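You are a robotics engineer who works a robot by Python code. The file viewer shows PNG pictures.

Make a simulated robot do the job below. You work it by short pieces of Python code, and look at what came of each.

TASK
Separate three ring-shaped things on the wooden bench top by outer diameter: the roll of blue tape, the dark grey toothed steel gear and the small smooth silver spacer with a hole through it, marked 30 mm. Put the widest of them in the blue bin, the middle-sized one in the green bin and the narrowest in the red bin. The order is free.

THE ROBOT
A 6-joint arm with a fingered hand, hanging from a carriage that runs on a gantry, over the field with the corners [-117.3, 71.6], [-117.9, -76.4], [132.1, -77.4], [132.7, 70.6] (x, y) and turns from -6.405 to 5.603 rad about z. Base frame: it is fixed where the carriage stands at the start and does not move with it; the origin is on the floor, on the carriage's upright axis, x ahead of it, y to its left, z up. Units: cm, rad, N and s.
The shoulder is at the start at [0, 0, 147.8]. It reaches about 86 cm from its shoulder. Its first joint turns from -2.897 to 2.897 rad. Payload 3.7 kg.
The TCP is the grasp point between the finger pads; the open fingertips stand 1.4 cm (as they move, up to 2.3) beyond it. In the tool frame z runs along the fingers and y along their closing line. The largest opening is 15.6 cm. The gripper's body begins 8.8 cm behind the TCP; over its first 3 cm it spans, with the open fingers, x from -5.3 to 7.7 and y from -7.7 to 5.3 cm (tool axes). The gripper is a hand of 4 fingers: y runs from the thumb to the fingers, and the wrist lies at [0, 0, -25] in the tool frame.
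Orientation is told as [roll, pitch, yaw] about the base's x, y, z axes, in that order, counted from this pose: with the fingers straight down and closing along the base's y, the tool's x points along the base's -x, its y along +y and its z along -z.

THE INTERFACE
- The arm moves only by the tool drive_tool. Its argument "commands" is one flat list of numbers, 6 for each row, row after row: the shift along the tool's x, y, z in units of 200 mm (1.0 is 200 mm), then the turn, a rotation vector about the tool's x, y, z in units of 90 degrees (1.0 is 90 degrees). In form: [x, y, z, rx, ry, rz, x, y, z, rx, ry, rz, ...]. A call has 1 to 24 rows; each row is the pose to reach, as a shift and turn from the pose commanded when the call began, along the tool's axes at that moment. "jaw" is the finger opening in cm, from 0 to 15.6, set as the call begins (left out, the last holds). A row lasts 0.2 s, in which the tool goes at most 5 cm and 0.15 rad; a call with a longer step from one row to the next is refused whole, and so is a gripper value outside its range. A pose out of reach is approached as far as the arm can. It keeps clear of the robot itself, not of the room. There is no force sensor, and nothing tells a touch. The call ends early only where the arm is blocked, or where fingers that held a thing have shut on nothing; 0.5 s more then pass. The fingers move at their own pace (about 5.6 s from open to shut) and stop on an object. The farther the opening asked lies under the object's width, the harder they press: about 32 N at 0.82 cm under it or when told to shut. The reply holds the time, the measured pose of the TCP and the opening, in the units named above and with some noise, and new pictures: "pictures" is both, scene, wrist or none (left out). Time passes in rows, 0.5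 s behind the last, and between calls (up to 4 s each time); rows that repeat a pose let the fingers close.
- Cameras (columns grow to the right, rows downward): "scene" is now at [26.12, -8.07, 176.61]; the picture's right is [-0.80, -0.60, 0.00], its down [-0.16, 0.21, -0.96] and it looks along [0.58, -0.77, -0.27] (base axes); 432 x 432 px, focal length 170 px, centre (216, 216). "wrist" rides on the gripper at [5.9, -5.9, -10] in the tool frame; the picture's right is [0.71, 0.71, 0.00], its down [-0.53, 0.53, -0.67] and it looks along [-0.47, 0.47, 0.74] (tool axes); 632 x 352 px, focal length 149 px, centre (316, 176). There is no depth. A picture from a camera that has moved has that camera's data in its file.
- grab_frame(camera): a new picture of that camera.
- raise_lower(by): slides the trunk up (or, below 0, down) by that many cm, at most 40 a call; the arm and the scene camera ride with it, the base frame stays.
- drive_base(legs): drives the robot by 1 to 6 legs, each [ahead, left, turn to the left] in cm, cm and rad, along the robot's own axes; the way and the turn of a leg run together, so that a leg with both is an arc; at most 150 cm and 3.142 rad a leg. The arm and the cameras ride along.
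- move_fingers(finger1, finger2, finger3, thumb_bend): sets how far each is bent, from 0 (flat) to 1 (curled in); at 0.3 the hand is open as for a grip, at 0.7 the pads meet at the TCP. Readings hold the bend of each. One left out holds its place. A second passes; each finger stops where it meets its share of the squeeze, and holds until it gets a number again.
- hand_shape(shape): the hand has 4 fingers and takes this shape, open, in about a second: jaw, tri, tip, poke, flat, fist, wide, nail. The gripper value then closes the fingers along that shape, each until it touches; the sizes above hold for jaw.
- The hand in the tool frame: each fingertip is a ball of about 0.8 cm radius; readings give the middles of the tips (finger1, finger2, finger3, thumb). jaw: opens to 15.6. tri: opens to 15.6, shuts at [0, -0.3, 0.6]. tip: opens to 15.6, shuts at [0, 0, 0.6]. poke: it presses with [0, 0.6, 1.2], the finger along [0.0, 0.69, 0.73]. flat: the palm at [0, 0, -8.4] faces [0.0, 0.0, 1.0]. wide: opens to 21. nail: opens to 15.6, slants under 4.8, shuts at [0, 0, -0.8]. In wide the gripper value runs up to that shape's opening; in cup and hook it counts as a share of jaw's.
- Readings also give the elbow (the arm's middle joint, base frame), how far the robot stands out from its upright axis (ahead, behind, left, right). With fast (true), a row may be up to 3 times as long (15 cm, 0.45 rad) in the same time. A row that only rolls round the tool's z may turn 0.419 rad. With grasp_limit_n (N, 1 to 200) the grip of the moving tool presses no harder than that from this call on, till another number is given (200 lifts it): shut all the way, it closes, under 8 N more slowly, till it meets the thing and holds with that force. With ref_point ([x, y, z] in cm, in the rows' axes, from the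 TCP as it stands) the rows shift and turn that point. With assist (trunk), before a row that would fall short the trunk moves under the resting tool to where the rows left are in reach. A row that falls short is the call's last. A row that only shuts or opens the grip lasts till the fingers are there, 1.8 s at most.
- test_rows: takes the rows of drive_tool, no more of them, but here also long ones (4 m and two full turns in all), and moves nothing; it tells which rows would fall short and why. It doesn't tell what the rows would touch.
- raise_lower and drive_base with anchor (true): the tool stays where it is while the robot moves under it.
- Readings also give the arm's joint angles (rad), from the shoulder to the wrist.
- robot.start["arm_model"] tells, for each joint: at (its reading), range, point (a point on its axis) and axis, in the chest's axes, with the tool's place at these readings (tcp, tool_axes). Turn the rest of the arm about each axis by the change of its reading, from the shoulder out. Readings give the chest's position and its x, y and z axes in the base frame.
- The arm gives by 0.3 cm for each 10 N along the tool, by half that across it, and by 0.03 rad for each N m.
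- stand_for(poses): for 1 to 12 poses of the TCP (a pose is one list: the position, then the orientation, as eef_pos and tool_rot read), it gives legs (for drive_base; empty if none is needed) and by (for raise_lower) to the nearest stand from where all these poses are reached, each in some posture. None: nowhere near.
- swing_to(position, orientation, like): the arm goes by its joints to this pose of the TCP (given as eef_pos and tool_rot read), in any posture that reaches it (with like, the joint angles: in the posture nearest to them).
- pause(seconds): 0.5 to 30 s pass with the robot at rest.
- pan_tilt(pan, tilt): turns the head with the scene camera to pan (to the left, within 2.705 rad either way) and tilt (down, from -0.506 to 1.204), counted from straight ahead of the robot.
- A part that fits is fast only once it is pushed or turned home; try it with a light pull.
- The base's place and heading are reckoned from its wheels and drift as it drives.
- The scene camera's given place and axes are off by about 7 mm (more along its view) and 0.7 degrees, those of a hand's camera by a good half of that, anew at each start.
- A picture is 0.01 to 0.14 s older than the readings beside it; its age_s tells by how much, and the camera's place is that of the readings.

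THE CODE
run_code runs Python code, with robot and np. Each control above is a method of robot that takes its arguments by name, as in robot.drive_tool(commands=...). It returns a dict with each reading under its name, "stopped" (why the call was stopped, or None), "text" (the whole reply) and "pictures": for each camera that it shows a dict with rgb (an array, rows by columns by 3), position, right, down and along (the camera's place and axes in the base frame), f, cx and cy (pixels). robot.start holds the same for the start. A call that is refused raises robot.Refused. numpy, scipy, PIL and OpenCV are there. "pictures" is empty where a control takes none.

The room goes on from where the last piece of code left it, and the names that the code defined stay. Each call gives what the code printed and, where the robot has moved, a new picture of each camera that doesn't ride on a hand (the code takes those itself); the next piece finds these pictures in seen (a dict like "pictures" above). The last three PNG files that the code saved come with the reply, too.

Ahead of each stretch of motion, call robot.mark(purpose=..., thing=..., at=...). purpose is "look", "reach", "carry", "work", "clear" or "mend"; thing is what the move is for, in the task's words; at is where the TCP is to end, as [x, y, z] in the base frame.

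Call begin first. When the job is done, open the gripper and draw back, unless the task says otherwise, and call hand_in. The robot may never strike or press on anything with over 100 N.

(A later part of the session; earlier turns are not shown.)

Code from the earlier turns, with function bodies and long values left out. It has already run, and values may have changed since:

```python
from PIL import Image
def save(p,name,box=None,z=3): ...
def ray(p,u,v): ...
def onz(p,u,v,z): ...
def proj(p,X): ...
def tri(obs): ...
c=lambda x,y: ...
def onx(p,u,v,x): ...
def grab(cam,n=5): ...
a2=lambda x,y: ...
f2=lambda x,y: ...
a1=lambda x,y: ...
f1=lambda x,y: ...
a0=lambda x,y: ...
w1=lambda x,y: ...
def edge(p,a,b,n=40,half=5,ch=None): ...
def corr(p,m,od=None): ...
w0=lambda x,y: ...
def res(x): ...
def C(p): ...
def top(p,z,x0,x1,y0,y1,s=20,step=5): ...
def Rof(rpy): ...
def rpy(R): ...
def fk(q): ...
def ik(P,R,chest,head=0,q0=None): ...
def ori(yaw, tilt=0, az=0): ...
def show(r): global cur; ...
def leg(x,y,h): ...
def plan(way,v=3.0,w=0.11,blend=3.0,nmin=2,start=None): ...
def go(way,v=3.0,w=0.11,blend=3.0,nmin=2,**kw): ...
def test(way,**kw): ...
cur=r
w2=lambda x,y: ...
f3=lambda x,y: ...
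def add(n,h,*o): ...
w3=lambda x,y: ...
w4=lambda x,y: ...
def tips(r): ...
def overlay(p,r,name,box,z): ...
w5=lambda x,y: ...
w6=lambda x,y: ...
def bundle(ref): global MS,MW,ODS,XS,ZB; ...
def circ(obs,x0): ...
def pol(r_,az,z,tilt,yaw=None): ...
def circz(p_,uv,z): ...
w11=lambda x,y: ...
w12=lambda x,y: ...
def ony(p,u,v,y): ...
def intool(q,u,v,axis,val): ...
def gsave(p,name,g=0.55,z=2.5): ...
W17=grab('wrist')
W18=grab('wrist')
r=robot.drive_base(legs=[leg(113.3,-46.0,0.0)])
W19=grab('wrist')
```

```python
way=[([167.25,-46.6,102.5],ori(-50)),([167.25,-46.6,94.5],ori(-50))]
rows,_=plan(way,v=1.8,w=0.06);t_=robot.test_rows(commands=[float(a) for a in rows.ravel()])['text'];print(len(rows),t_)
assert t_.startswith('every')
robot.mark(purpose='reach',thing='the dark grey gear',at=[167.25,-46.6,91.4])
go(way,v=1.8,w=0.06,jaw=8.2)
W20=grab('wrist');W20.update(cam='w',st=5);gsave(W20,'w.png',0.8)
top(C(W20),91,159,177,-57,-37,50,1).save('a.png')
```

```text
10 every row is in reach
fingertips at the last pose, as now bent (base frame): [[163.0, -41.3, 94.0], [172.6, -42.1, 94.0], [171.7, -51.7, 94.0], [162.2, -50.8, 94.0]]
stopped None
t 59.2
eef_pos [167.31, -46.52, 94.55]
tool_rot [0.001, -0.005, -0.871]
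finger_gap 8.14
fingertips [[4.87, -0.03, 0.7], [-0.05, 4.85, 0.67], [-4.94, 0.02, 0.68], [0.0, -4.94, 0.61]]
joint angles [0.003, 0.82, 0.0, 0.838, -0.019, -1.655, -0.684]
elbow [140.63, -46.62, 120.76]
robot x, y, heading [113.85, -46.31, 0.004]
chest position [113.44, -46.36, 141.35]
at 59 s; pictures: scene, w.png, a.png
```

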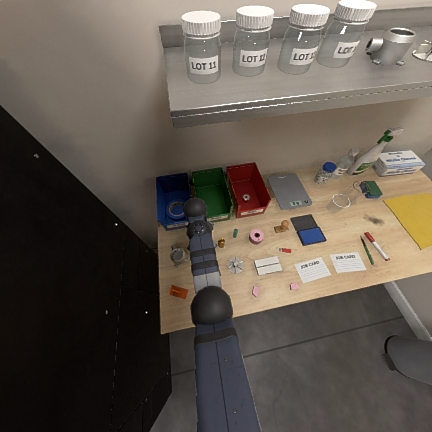

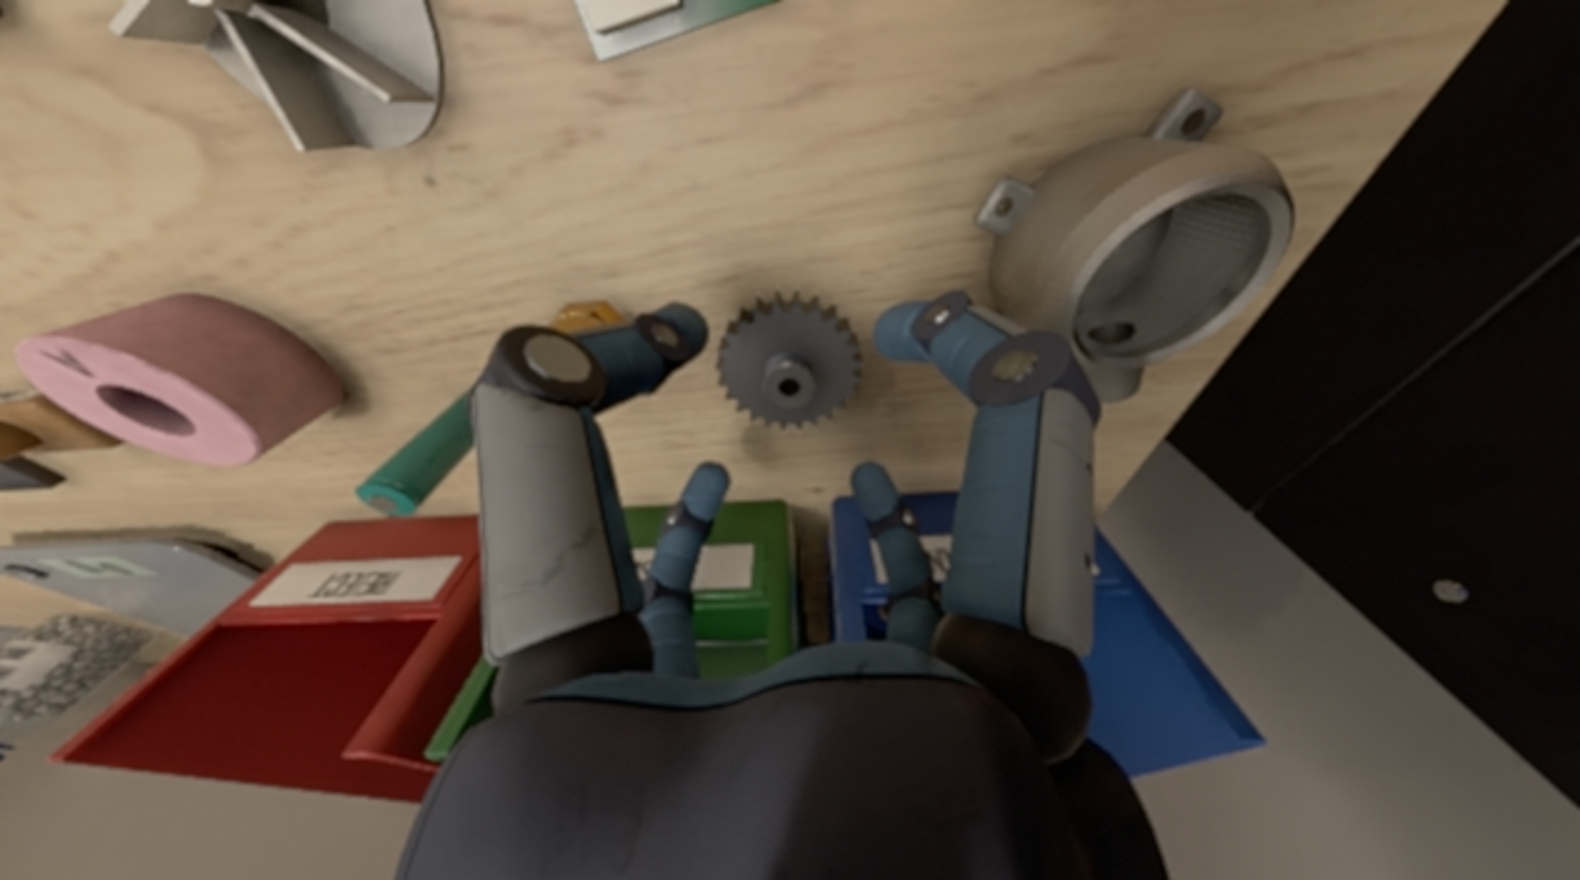

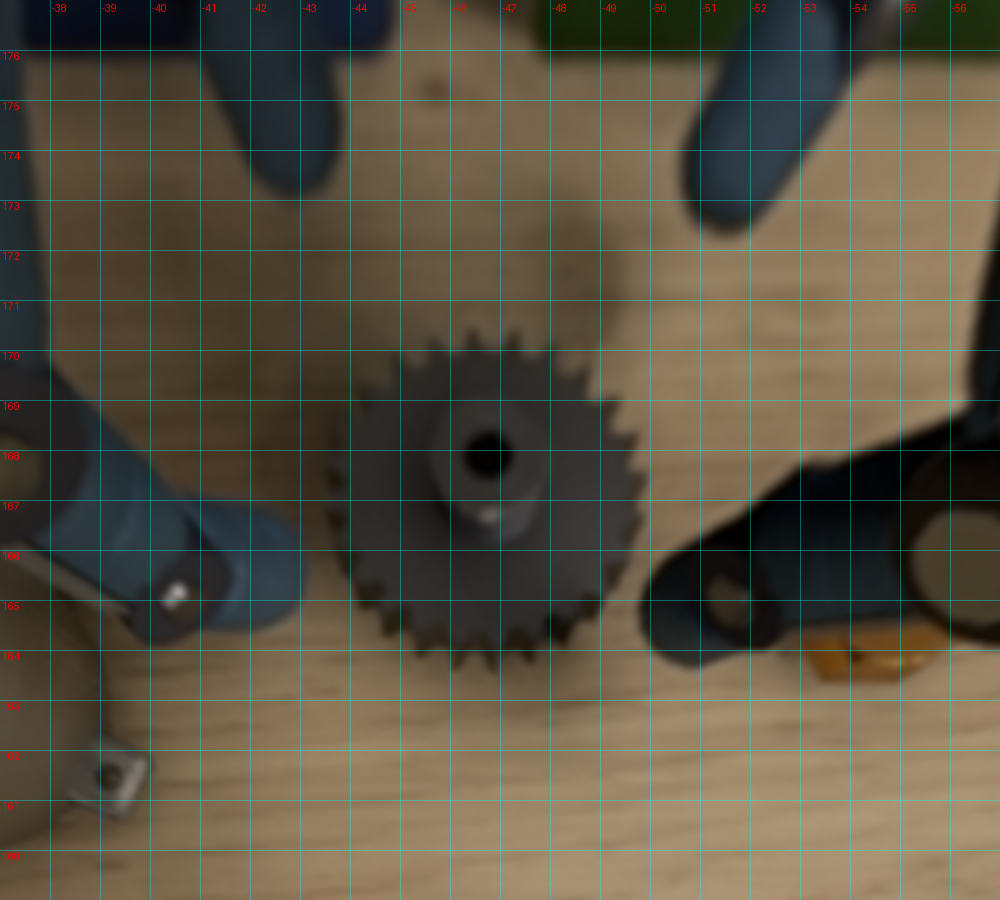

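```python
go([([167.2,-46.7,91.3],ori(-50))],v=1.0)
print(tips(cur))
W21=grab('wrist');W21.update(cam='w',st=5);gsave(W21,'w.png',0.8)
print(W20['position'],W21['position'])
print(tri([(C(W19),808/2.5,331/2.5),(C(W20),817/2.5,490/2.5)]))
top(C(W21),91,159,177,-57,-37,50,1).save('a.png')
```

```text
stopped None
t 60.7
eef_pos [167.41, -46.6, 91.65]
tool_rot [0.001, -0.003, -0.871]
finger_gap 8.15
fingertips [[4.94, -0.01, 0.52], [-0.05, 4.85, 0.67], [-4.9, -0.09, 0.62], [0.0, -4.94, 0.61]]
joint angles [0.005, 0.836, 0.0, 0.689, -0.01, -1.524, -0.695]
elbow [140.93, -46.4, 121.34]
robot x, y, heading [113.84, -46.31, 0.004]
chest position [113.45, -46.36, 141.36]
[[164.22 -42.83  91.12]
 [171.15 -43.52  90.99]
 [170.5  -50.41  91.04]
 [163.63 -49.78  91.04]]
[158.91 -45.83 104.49] [159.03 -45.96 101.57]
(array([176.63, -45.7 ,  89.75]), [array([-0.2, -0. ]), array([0.3, 0. ])])
at 61 s; pictures: scene, w.png, a.png
```

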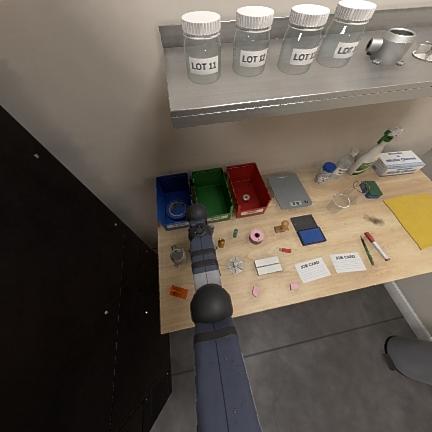

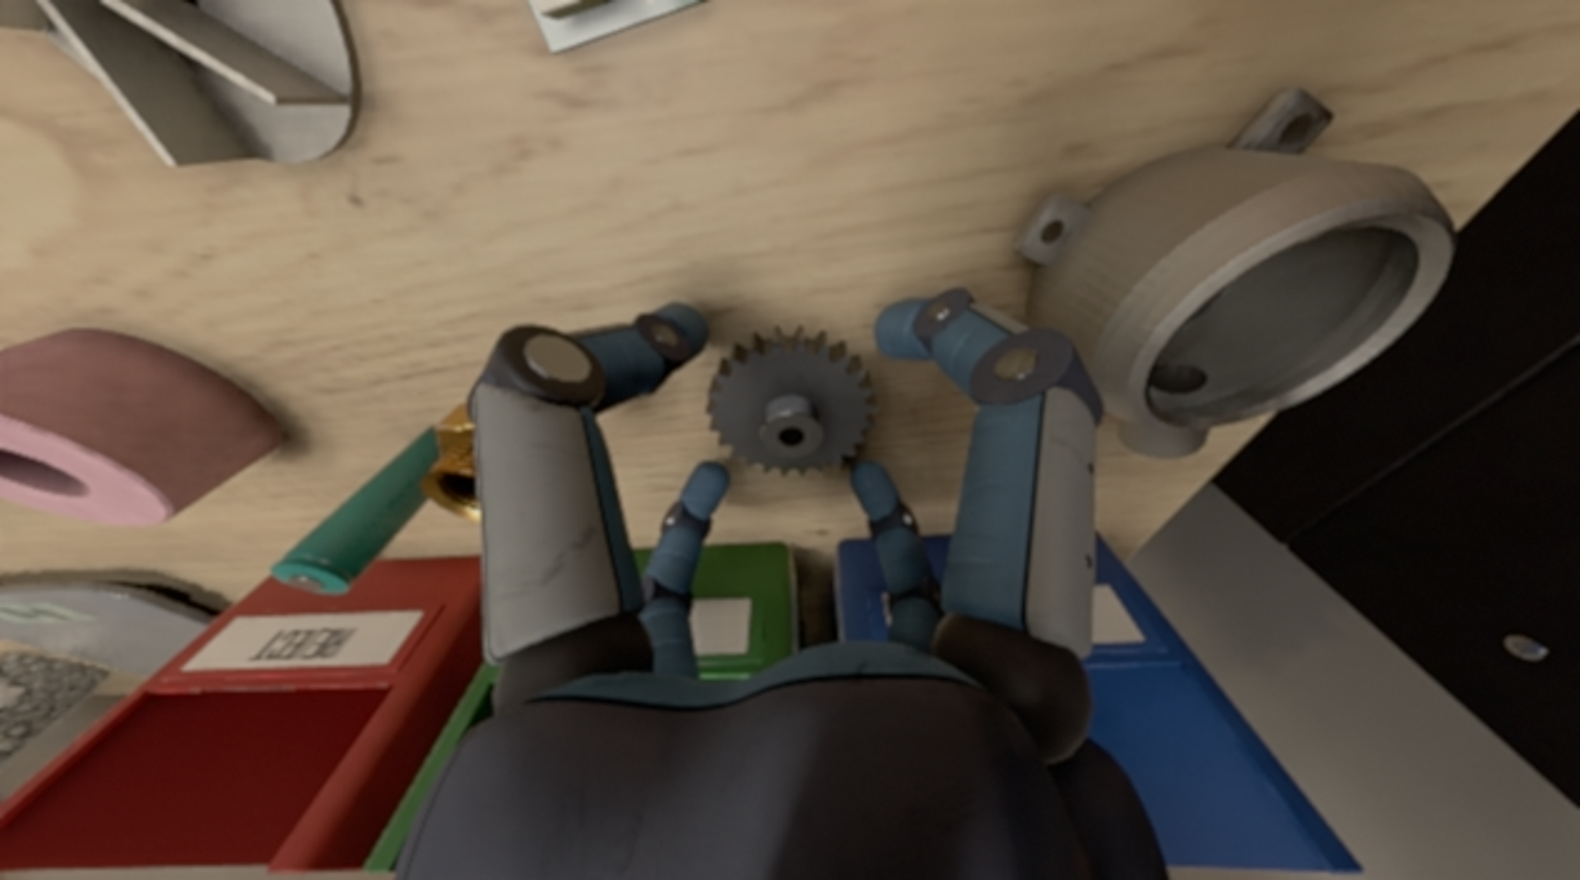

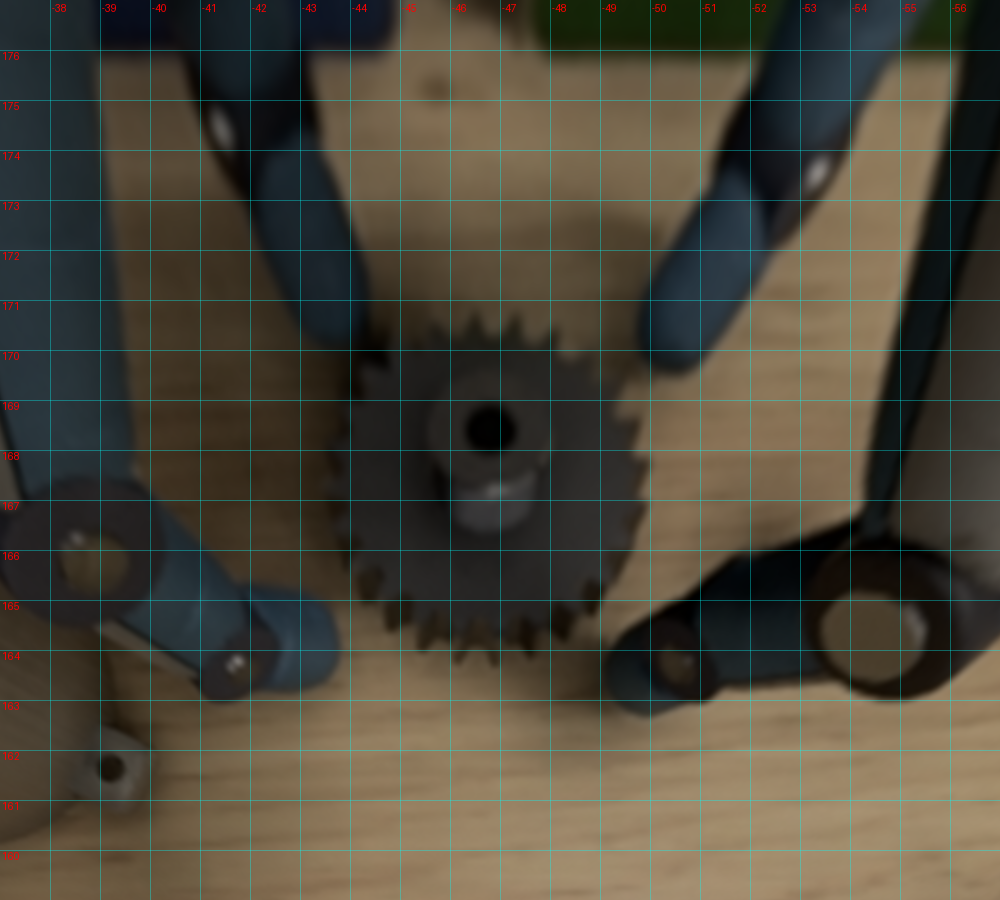

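```python
r=robot.drive_tool(commands=[0,0,-0.17/20,0,0,0]*6,jaw=0,grasp_limit_n=20);show(r)
print(tips(cur))
W22=grab('wrist');gsave(W22,'w.png',0.8);print(W22['position'])
```

```text
stopped None
t 62.4
eef_pos [167.39, -46.57, 91.6]
tool_rot [0.001, -0.003, -0.871]
finger_gap 5.96
fingertips [[3.83, 0.03, 0.68], [0.04, 3.68, 0.57], [-3.45, 0.0, 0.56], [-0.02, -3.81, 0.69]]
joint angles [0.005, 0.834, 0.0, 0.693, -0.01, -1.525, -0.695]
elbow [140.86, -46.64, 121.27]
robot x, y, heading [113.85, -46.31, 0.004]
chest position [113.46, -46.35, 141.34]
[[164.95 -43.62  90.91]
 [170.18 -44.17  91.03]
 [169.61 -49.21  91.05]
 [164.49 -49.04  90.91]]
[159.   -45.94 101.52]
at 62 s; pictures: scene, w.png
```

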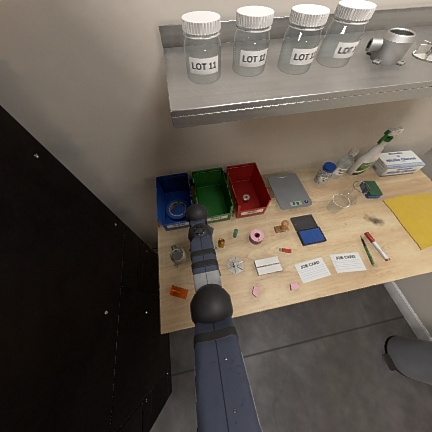

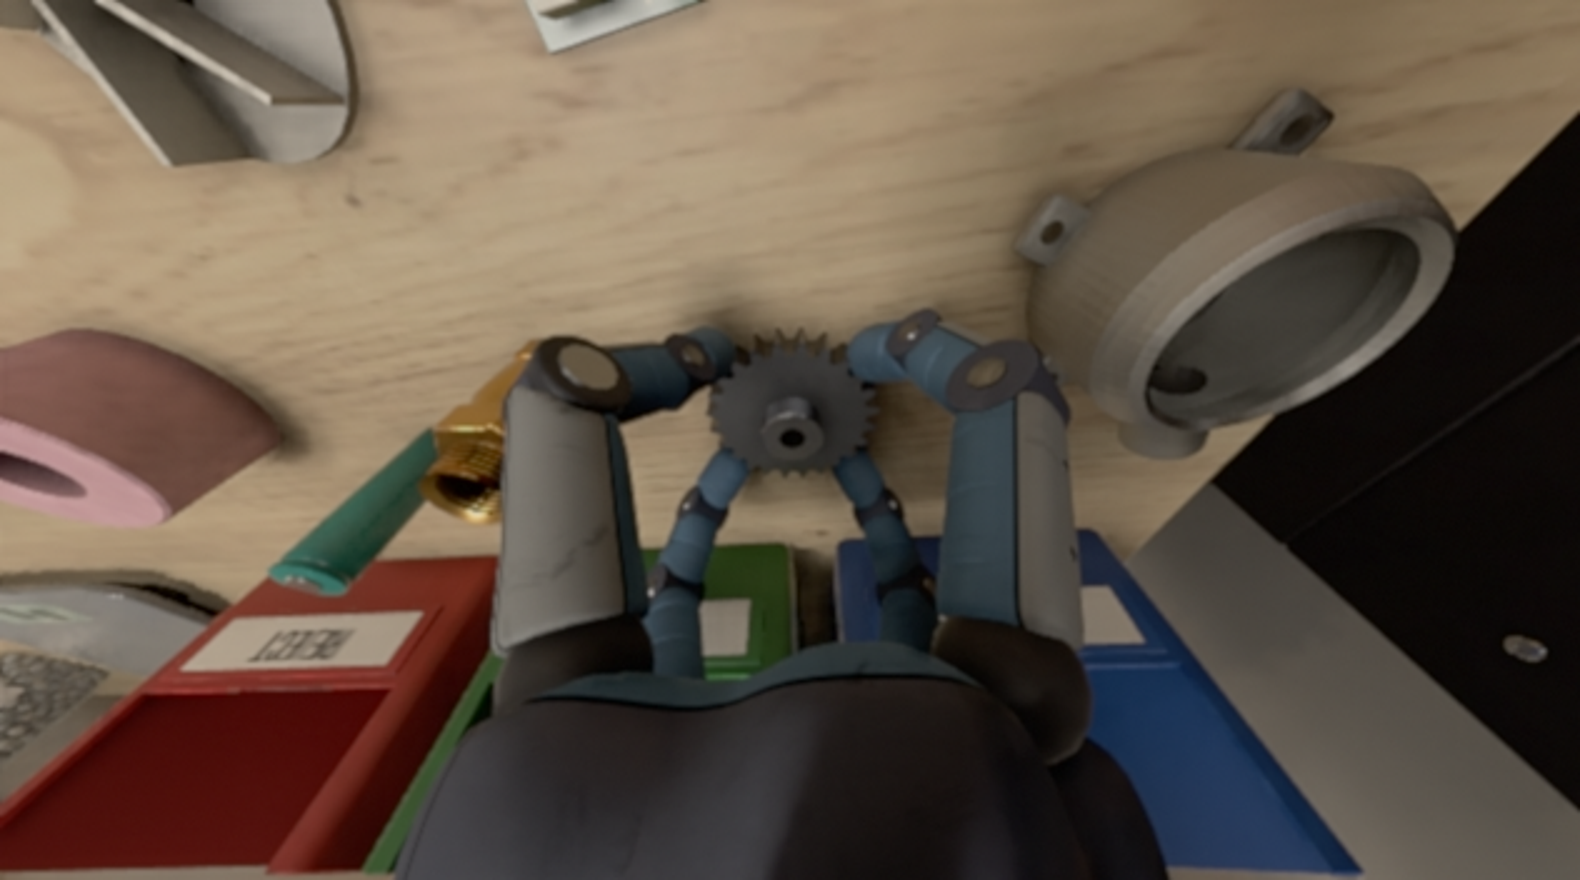

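```python
robot.mark(purpose='carry',thing='the dark grey gear to the green bin',at=[185.3,-54.7,91.9])
go([([167.4,-46.6,94.0],ori(-50))],v=1.0)
W23=grab('wrist');W23.update(cam='w',st=5)
box=(265,115,365,205)
im=Image.fromarray(np.hstack([W22['rgb'][115:205,265:365],W23['rgb'][115:205,265:365]]).astype(np.uint8)).resize((1600,720),Image.BICUBIC);im.save('w.png')
```

```text
stopped None
t 63.9
eef_pos [167.39, -46.73, 93.91]
tool_rot [0.0, 0.009, -0.873]
finger_gap 5.94
fingertips [[3.83, 0.03, 0.68], [0.04, 3.68, 0.57], [-3.45, 0.0, 0.56], [0.03, -3.72, 0.59]]
joint angles [0.086, 0.895, 0.0, 0.66, -0.604, -1.56, -0.18]
elbow [142.01, -48.7, 122.97]
robot x, y, heading [113.85, -46.31, 0.004]
chest position [113.4, -46.5, 141.38]
at 64 s; pictures: scene, w.png
```

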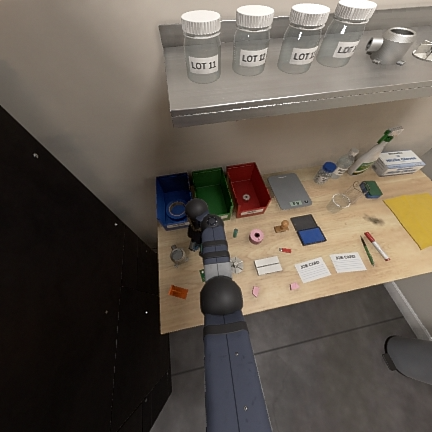

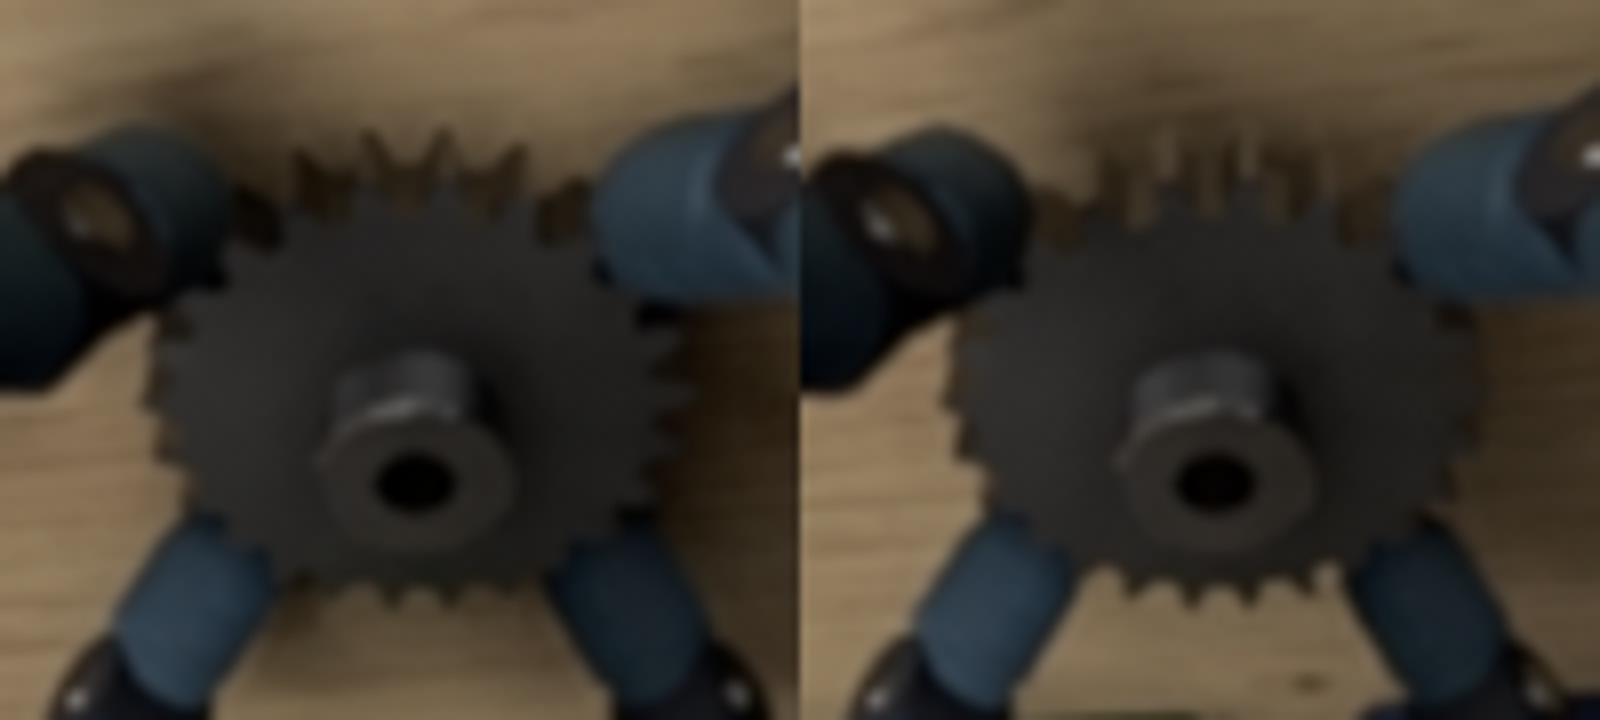

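```python
q=C(W20);print('green lip',[onx(q,u/2.5,v/2.5,176.7) for u,v in [(700,601),(768,597),(432,757),(348,752)]])
q=C(W19);print('green',[onx(q,u/2.5,v/2.5,176.7) for u,v in [(768,394),(580,394),(768,457),(790,457)]])
way=[([167.4,-46.9,100],ori(-48)),([167.4,-54.7,102],ori(-45))]
test(way,v=2.0,blend=2)
rows,ps=plan(way,v=2.0,blend=2);q0=cur['joint angles']
for P,R in ps:
    q0,e,_=ik(P,R,np.array(cur['chest position']),0.0,q0);print(P,q0,e)
```

```text
green lip [array([176.7 , -52.05,  96.58]), array([176.7 , -48.57,  96.5 ]), array([176.7 , -61.97, 102.56]), array([176.7 , -65.8 , 102.37])]
green [array([176.7 , -48.54,  97.17]), array([176.7 , -60.94,  97.18]), array([176.7 , -48.34, 102.52]), array([176.7 , -47.1 , 102.52])]
10 every row is in reach
fingertips at the last pose, as now bent (base frame): [[164.6, -51.9, 101.4], [169.8, -52.1, 101.4], [169.8, -57.1, 101.4], [164.7, -57.2, 101.4]]
[167.39 -46.75  94.5 ] [ 0.09  0.91  0.    0.65 -0.67 -1.56 -0.13] 0.0
[167.39 -46.78  95.68] [ 0.11  0.95  0.    0.61 -0.82 -1.56  0.  ] 0.0
[167.4  -46.83  97.44] [ 0.12  1.    0.    0.56 -1.   -1.57  0.16] 0.0
[167.4  -47.05  99.08] [ 0.13  1.05  0.    0.52 -1.13 -1.57  0.27] 0.0
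[167.4  -47.97 100.15] [ 0.15  1.09  0.    0.48 -1.2  -1.57  0.3 ] 0.0
[167.4  -49.56 100.68] [ 0.18  1.1   0.    0.47 -1.22 -1.57  0.29] 0.0
[167.4  -51.27 101.12] [ 0.22  1.12  0.    0.45 -1.23 -1.57  0.25] 0.0
[167.4  -52.99 101.56] [ 0.25  1.13  0.    0.44 -1.22 -1.57  0.2 ] 0.0
[167.4  -54.13 101.85] [ 0.27  1.14  0.    0.43 -1.22 -1.57  0.17] 0.0
[167.4 -54.7 102. ] [ 0.28  1.14  0.    0.43 -1.21 -1.57  0.15] 0.0
at 64 s; pictures: scene
```

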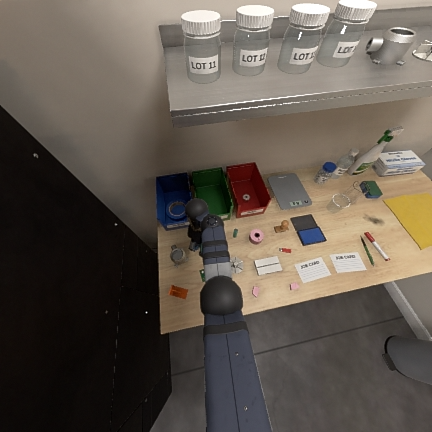

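```python
go(way,v=2.0,blend=2)
assert not cur['stopped'] and cur['finger_gap']>5.6 and np.linalg.norm(np.array(cur['eef_pos'])-[167.4,-54.7,102])<0.8
r=robot.drive_base(legs=[[17.4,0,0]]);show(r)
W24=grab('wrist');W24.update(cam='w',st=6);gsave(W24,'w.png',0.65)
qq=C(W24);qq['rgb']=(qq['rgb']/255)**.55*255
top(qq,102.45,174,190,-66,-44,50,1).save('a.png')
```

```text
stopped None
t 66.3
eef_pos [167.21, -54.66, 102.08]
tool_rot [-0.006, -0.004, -0.788]
finger_gap 5.95
fingertips [[3.83, 0.03, 0.68], [0.04, 3.68, 0.57], [-3.45, 0.0, 0.56], [0.03, -3.72, 0.59]]
joint angles [0.278, 1.141, 0.0, 0.433, -1.225, -1.578, 0.168]
elbow [144.6, -55.31, 130.58]
robot x, y, heading [113.85, -46.31, 0.004]
chest position [113.4, -46.5, 141.38]
stopped None
t 67.9
eef_pos [184.52, -54.92, 101.88]
tool_rot [-0.005, -0.003, -0.793]
finger_gap 5.95
fingertips [[3.83, 0.03, 0.68], [0.04, 3.68, 0.57], [-3.45, 0.0, 0.56], [0.03, -3.72, 0.59]]
joint angles [0.278, 1.141, 0.0, 0.433, -1.227, -1.578, 0.169]
elbow [161.76, -55.3, 130.27]
robot x, y, heading [130.59, -46.46, 0.001]
chest position [130.69, -46.42, 141.26]
at 68 s; pictures: scene, w.png, a.png
```

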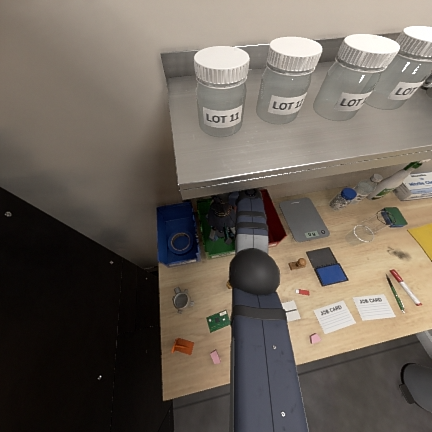

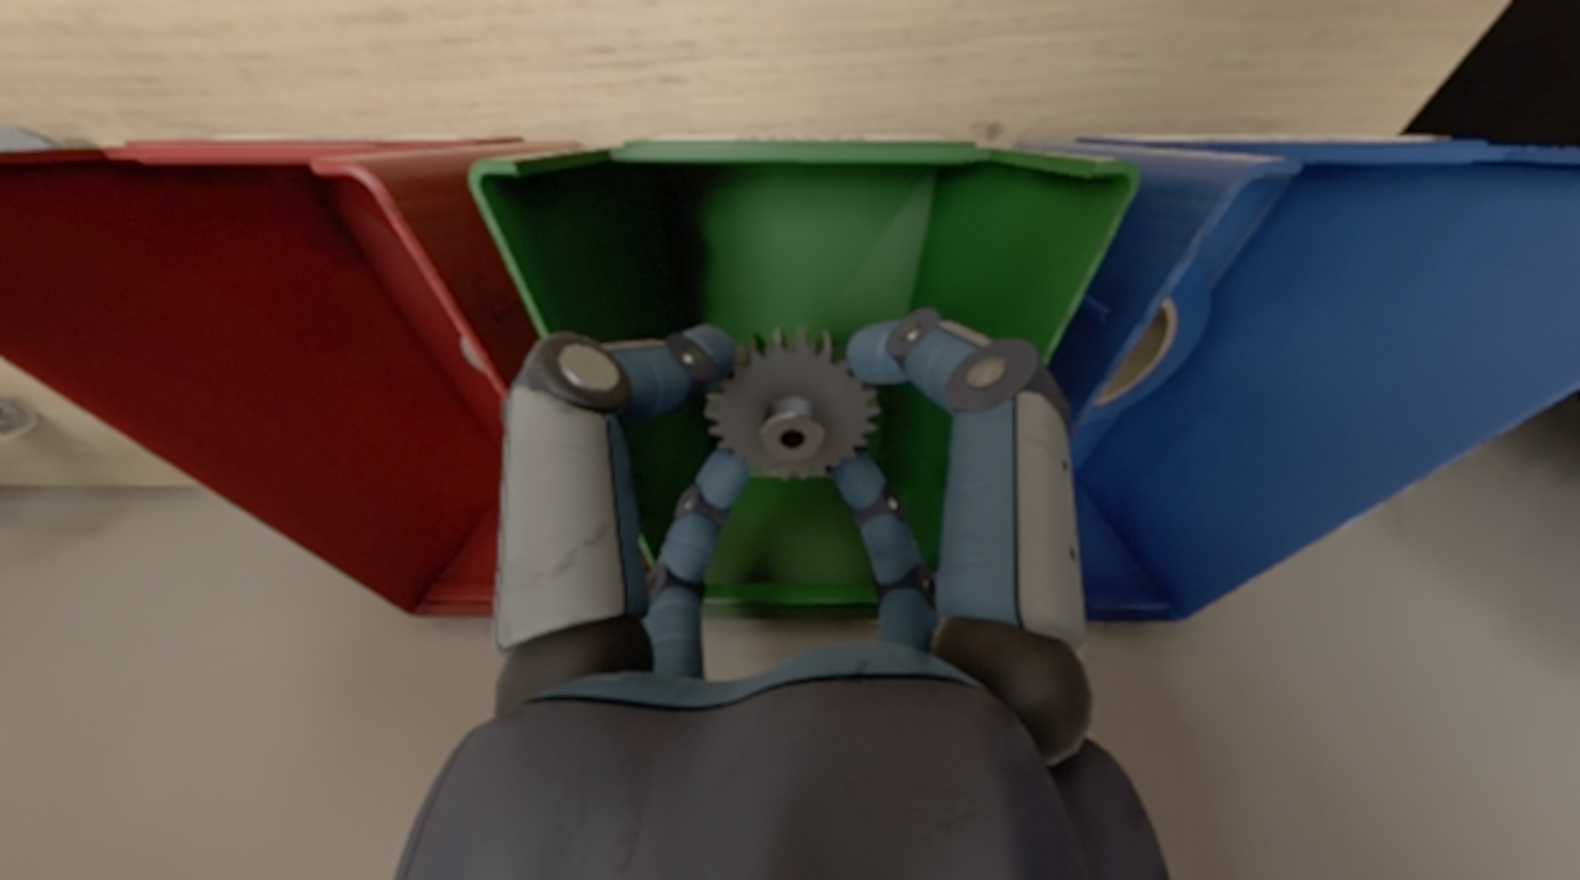

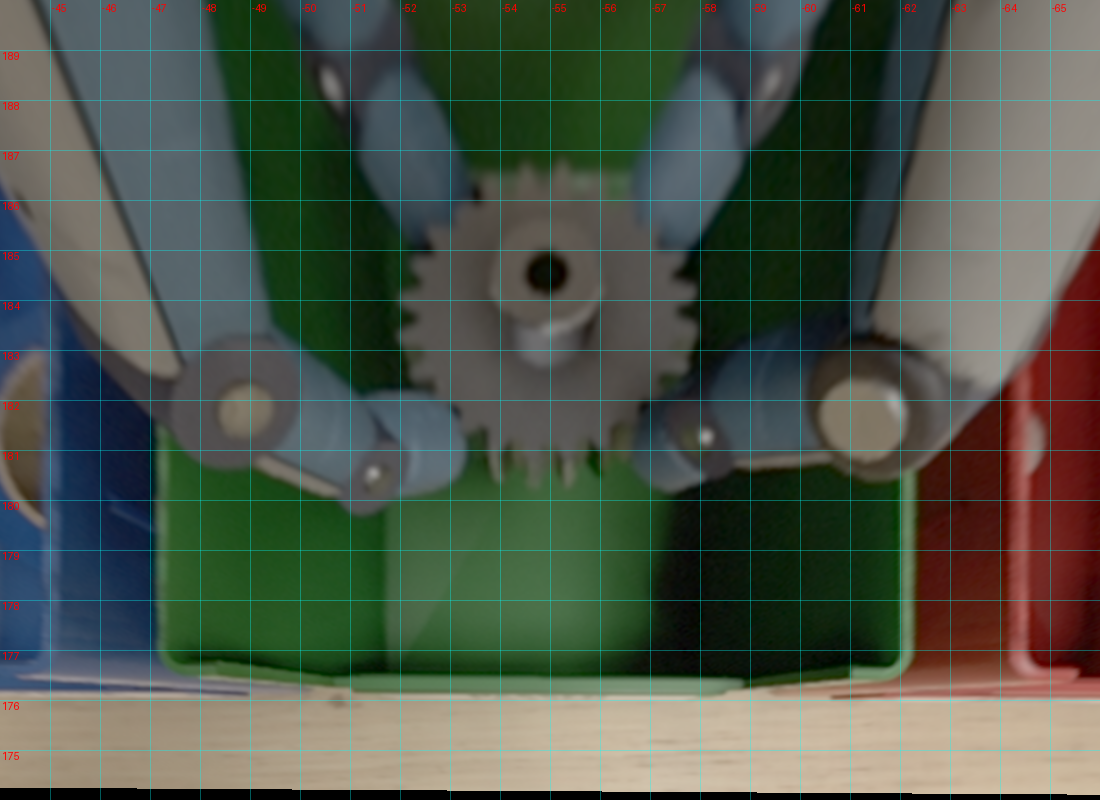

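```python
robot.mark(purpose='carry',thing='the dark grey gear to the green bin',at=[184.6,-54.8,91.85])
r=robot.raise_lower(by=-9.3);show(r)
assert not r['stopped']
go([([184.6,-54.8,91.85],ori(-45))],v=1.0)
W25=grab('wrist');gsave(W25,'w.png',0.65);print(W25['position'])
```

```text
stopped None
t 69.6
eef_pos [184.51, -54.94, 92.78]
tool_rot [-0.005, -0.005, -0.793]
finger_gap 5.95
fingertips [[3.83, 0.03, 0.68], [0.04, 3.68, 0.57], [-3.45, 0.0, 0.56], [0.03, -3.72, 0.59]]
joint angles [0.278, 1.143, 0.0, 0.431, -1.234, -1.578, 0.176]
elbow [161.94, -55.3, 121.43]
robot x, y, heading [130.72, -46.27, -0.006]
chest position [130.75, -46.43, 131.98]
stopped None
t 70.6
eef_pos [184.77, -54.89, 91.85]
tool_rot [0.002, 0.0, -0.785]
finger_gap 5.95
fingertips [[3.83, 0.03, 0.68], [0.04, 3.68, 0.57], [-3.45, 0.0, 0.56], [0.03, -3.72, 0.59]]
joint angles [0.278, 1.121, 0.0, 0.45, -1.176, -1.569, 0.11]
elbow [161.4, -55.14, 120.56]
robot x, y, heading [130.71, -46.27, -0.006]
chest position [130.76, -46.43, 131.99]
[176.23 -54.8  101.81]
at 71 s; pictures: scene, w.png
```

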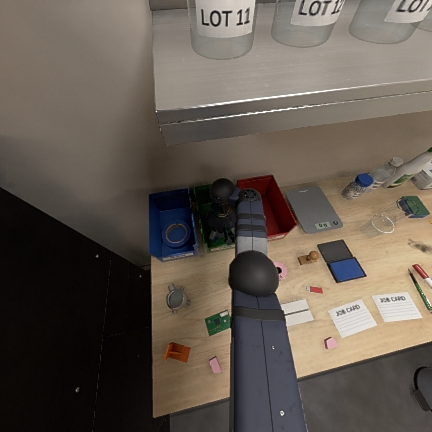

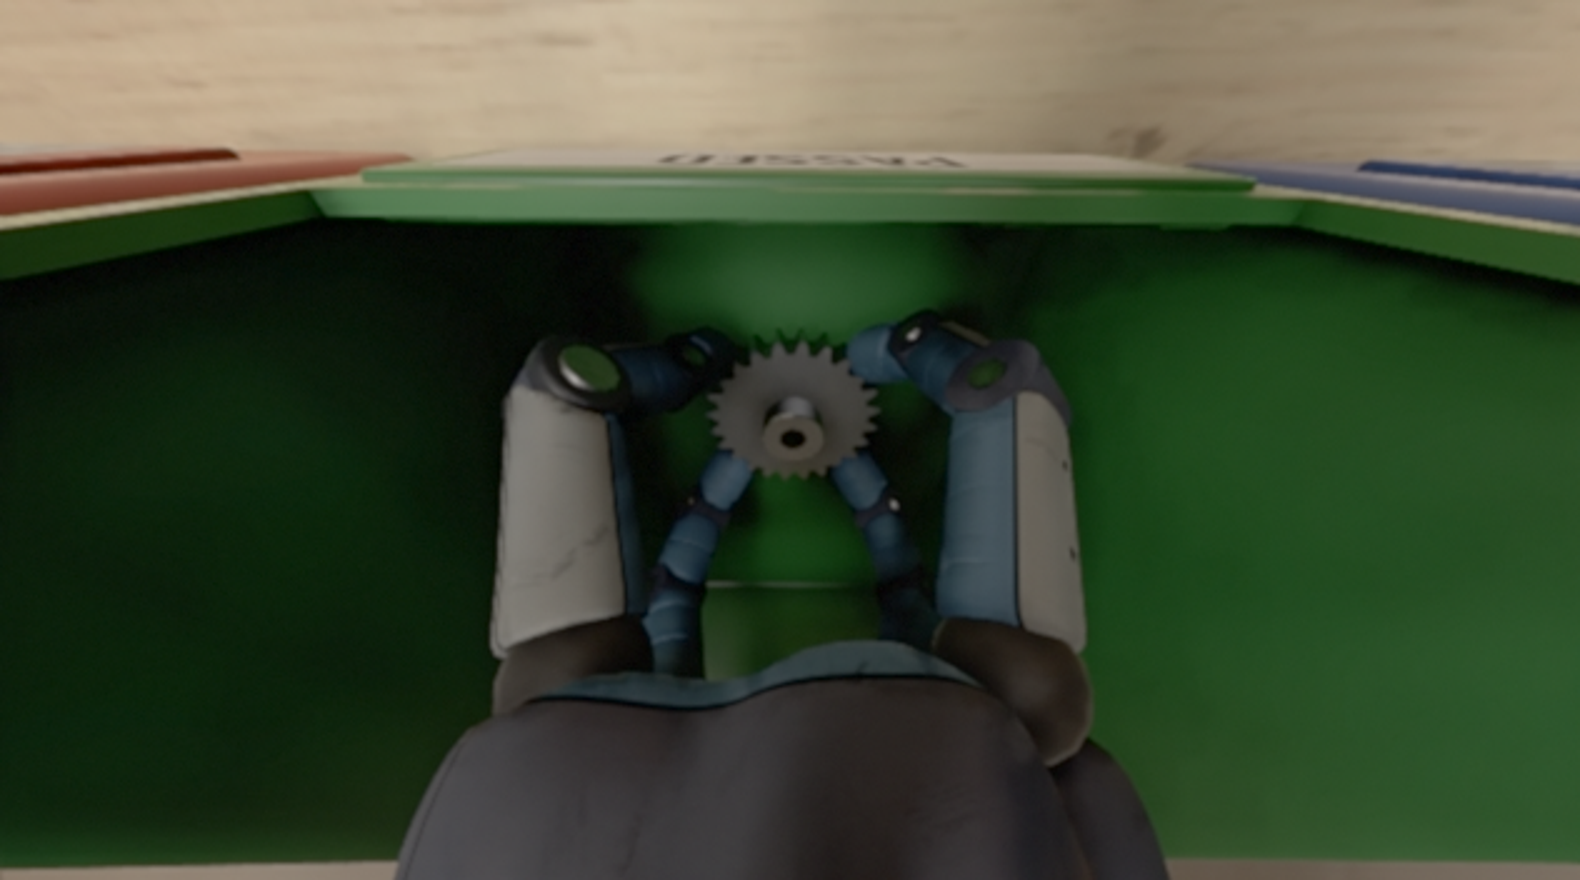

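```python
robot.mark(purpose='clear',thing='the dark grey gear',at=[160,-54.8,104])
r=robot.drive_tool(commands=[0.]*6,jaw=8.0);show(r)
assert cur['finger_gap']>7.3
r=robot.raise_lower(by=12);show(r)
W26=grab('wrist');gsave(W26,'w.png',0.65)
assert not r['stopped'] and cur['eef_pos'][2]>103
r=robot.drive_base(legs=[[-25,0,0]]);show(r)
S9=grab('scene');save(S9,'a.png',(140,150,432,340),5)
```

```text
stopped None
t 72.3
eef_pos [184.69, -54.74, 91.98]
tool_rot [0.003, 0.002, -0.785]
finger_gap 8.55
fingertips [[5.22, 0.04, 0.61], [-0.01, 5.48, 0.61], [-5.41, 0.02, 0.6], [-0.02, -4.85, 0.69]]
joint angles [0.278, 1.122, 0.0, 0.447, -1.162, -1.566, 0.096]
elbow [161.59, -55.4, 120.5]
robot x, y, heading [130.72, -46.28, -0.006]
chest position [130.79, -46.44, 131.98]
stopped None
t 74.3
eef_pos [184.73, -54.72, 103.73]
tool_rot [0.002, 0.0, -0.785]
finger_gap 8.05
fingertips [[4.66, -0.07, 0.52], [-0.05, 4.71, 0.56], [-4.67, 0.0, 0.62], [-0.02, -4.85, 0.69]]
joint angles [0.276, 1.119, 0.0, 0.45, -1.166, -1.569, 0.101]
elbow [161.74, -55.36, 132.31]
robot x, y, heading [130.72, -46.27, -0.006]
chest position [130.82, -46.42, 144.0]
stopped None
t 76.3
eef_pos [159.13, -54.86, 103.75]
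tool_rot [0.005, 0.001, -0.789]
finger_gap 8.05
fingertips [[4.66, -0.07, 0.52], [-0.05, 4.71, 0.56], [-4.67, 0.0, 0.62], [-0.02, -4.85, 0.69]]
joint angles [0.276, 1.122, 0.0, 0.449, -1.175, -1.567, 0.11]
elbow [135.85, -55.23, 132.35]
robot x, y, heading [105.43, -46.33, -0.004]
chest position [105.13, -46.24, 143.86]
at 76 s; pictures: scene, w.png, a.png
```

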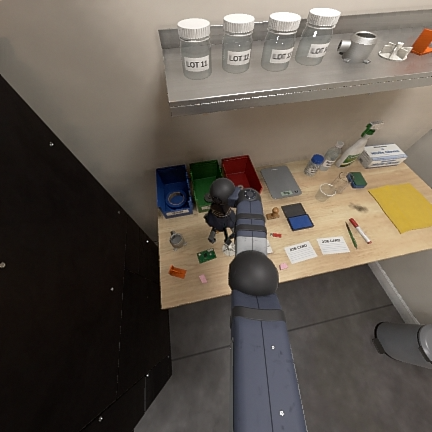

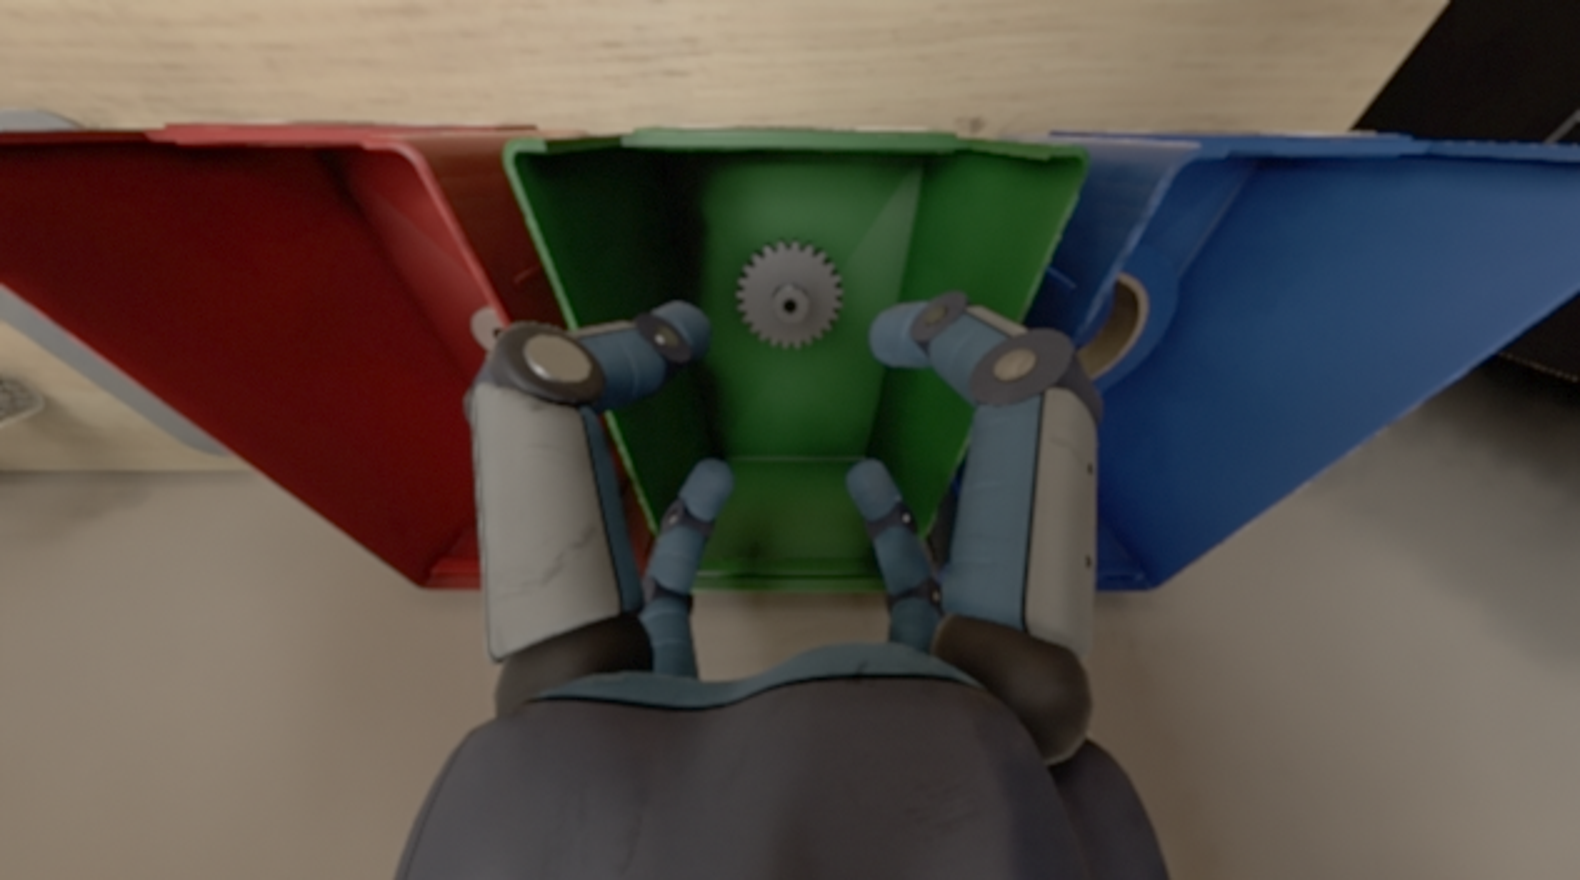

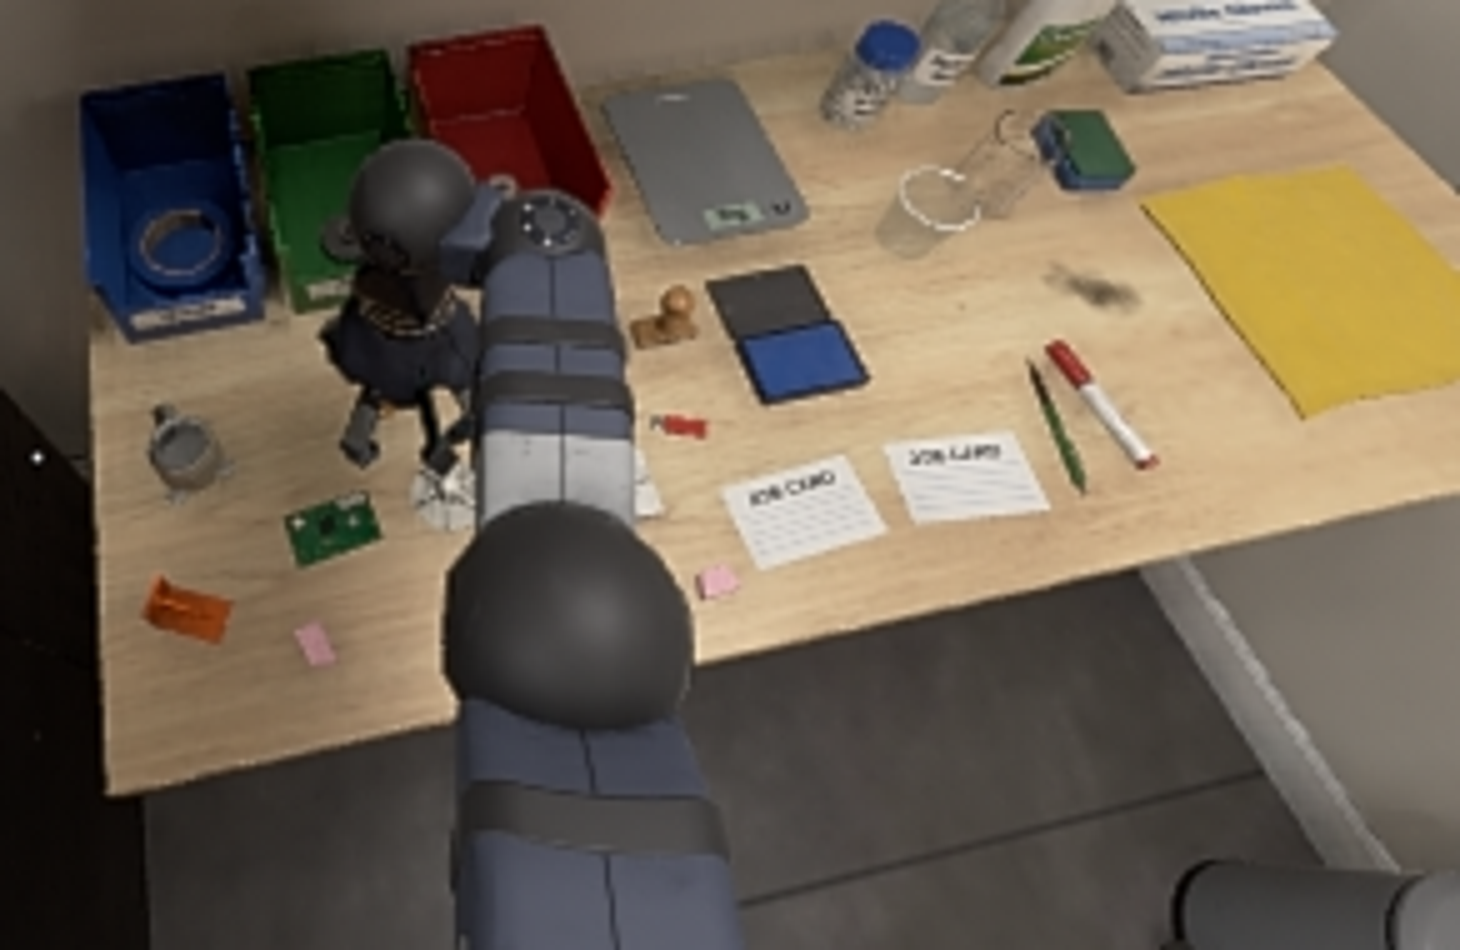

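```python
W27=grab('wrist');gsave(W27,'w.png',0.8)
```

```text
at 76 s; pictures: w.png
```

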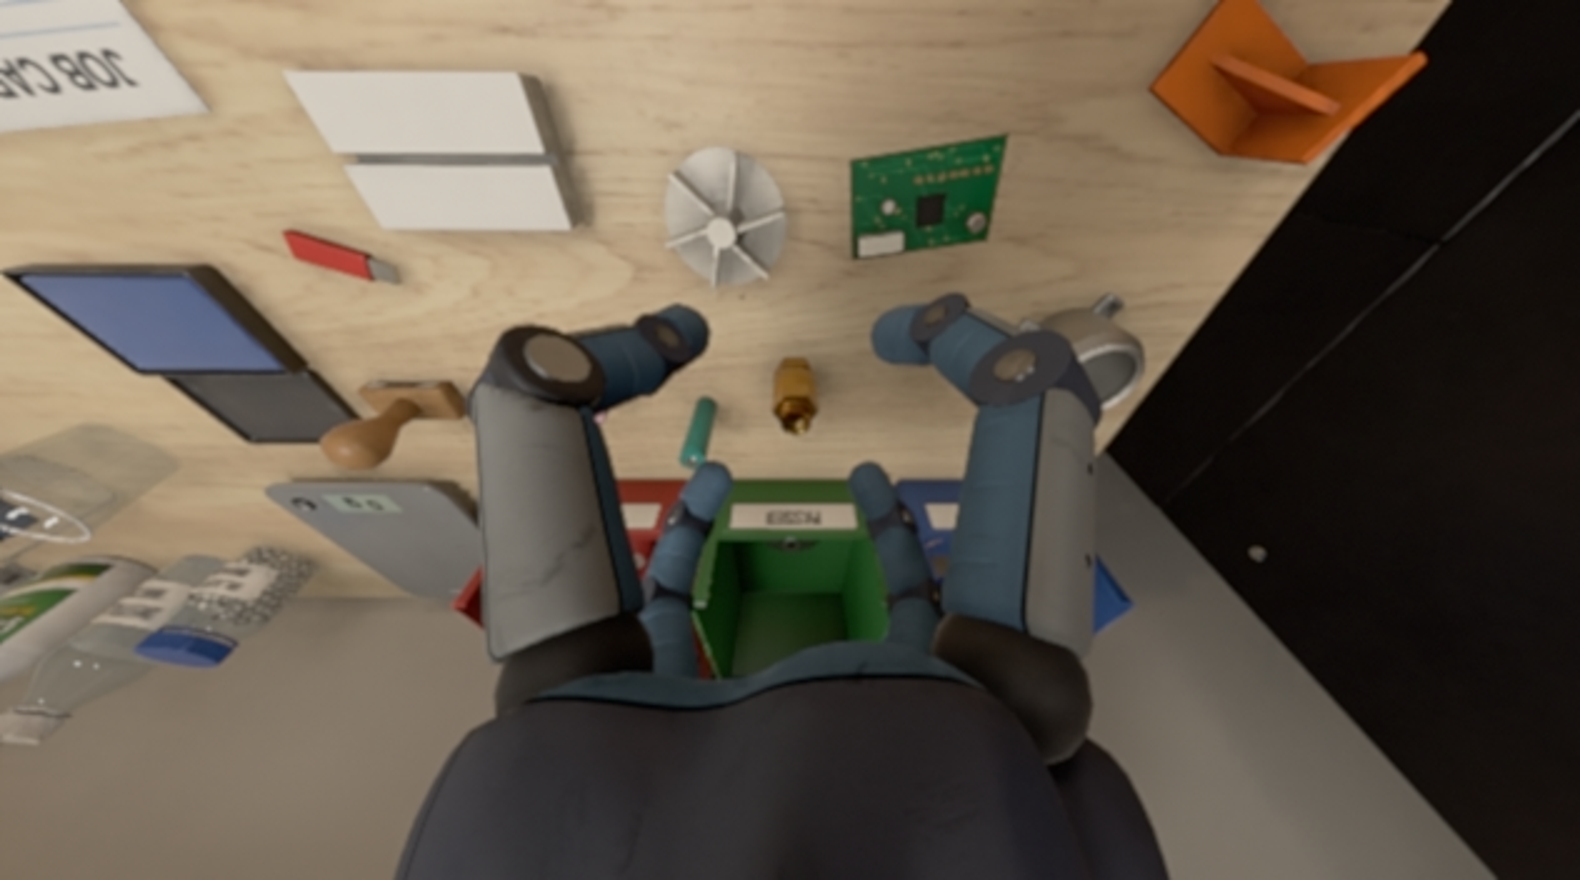

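Request:
hand_in()

```text
Handed in.
```

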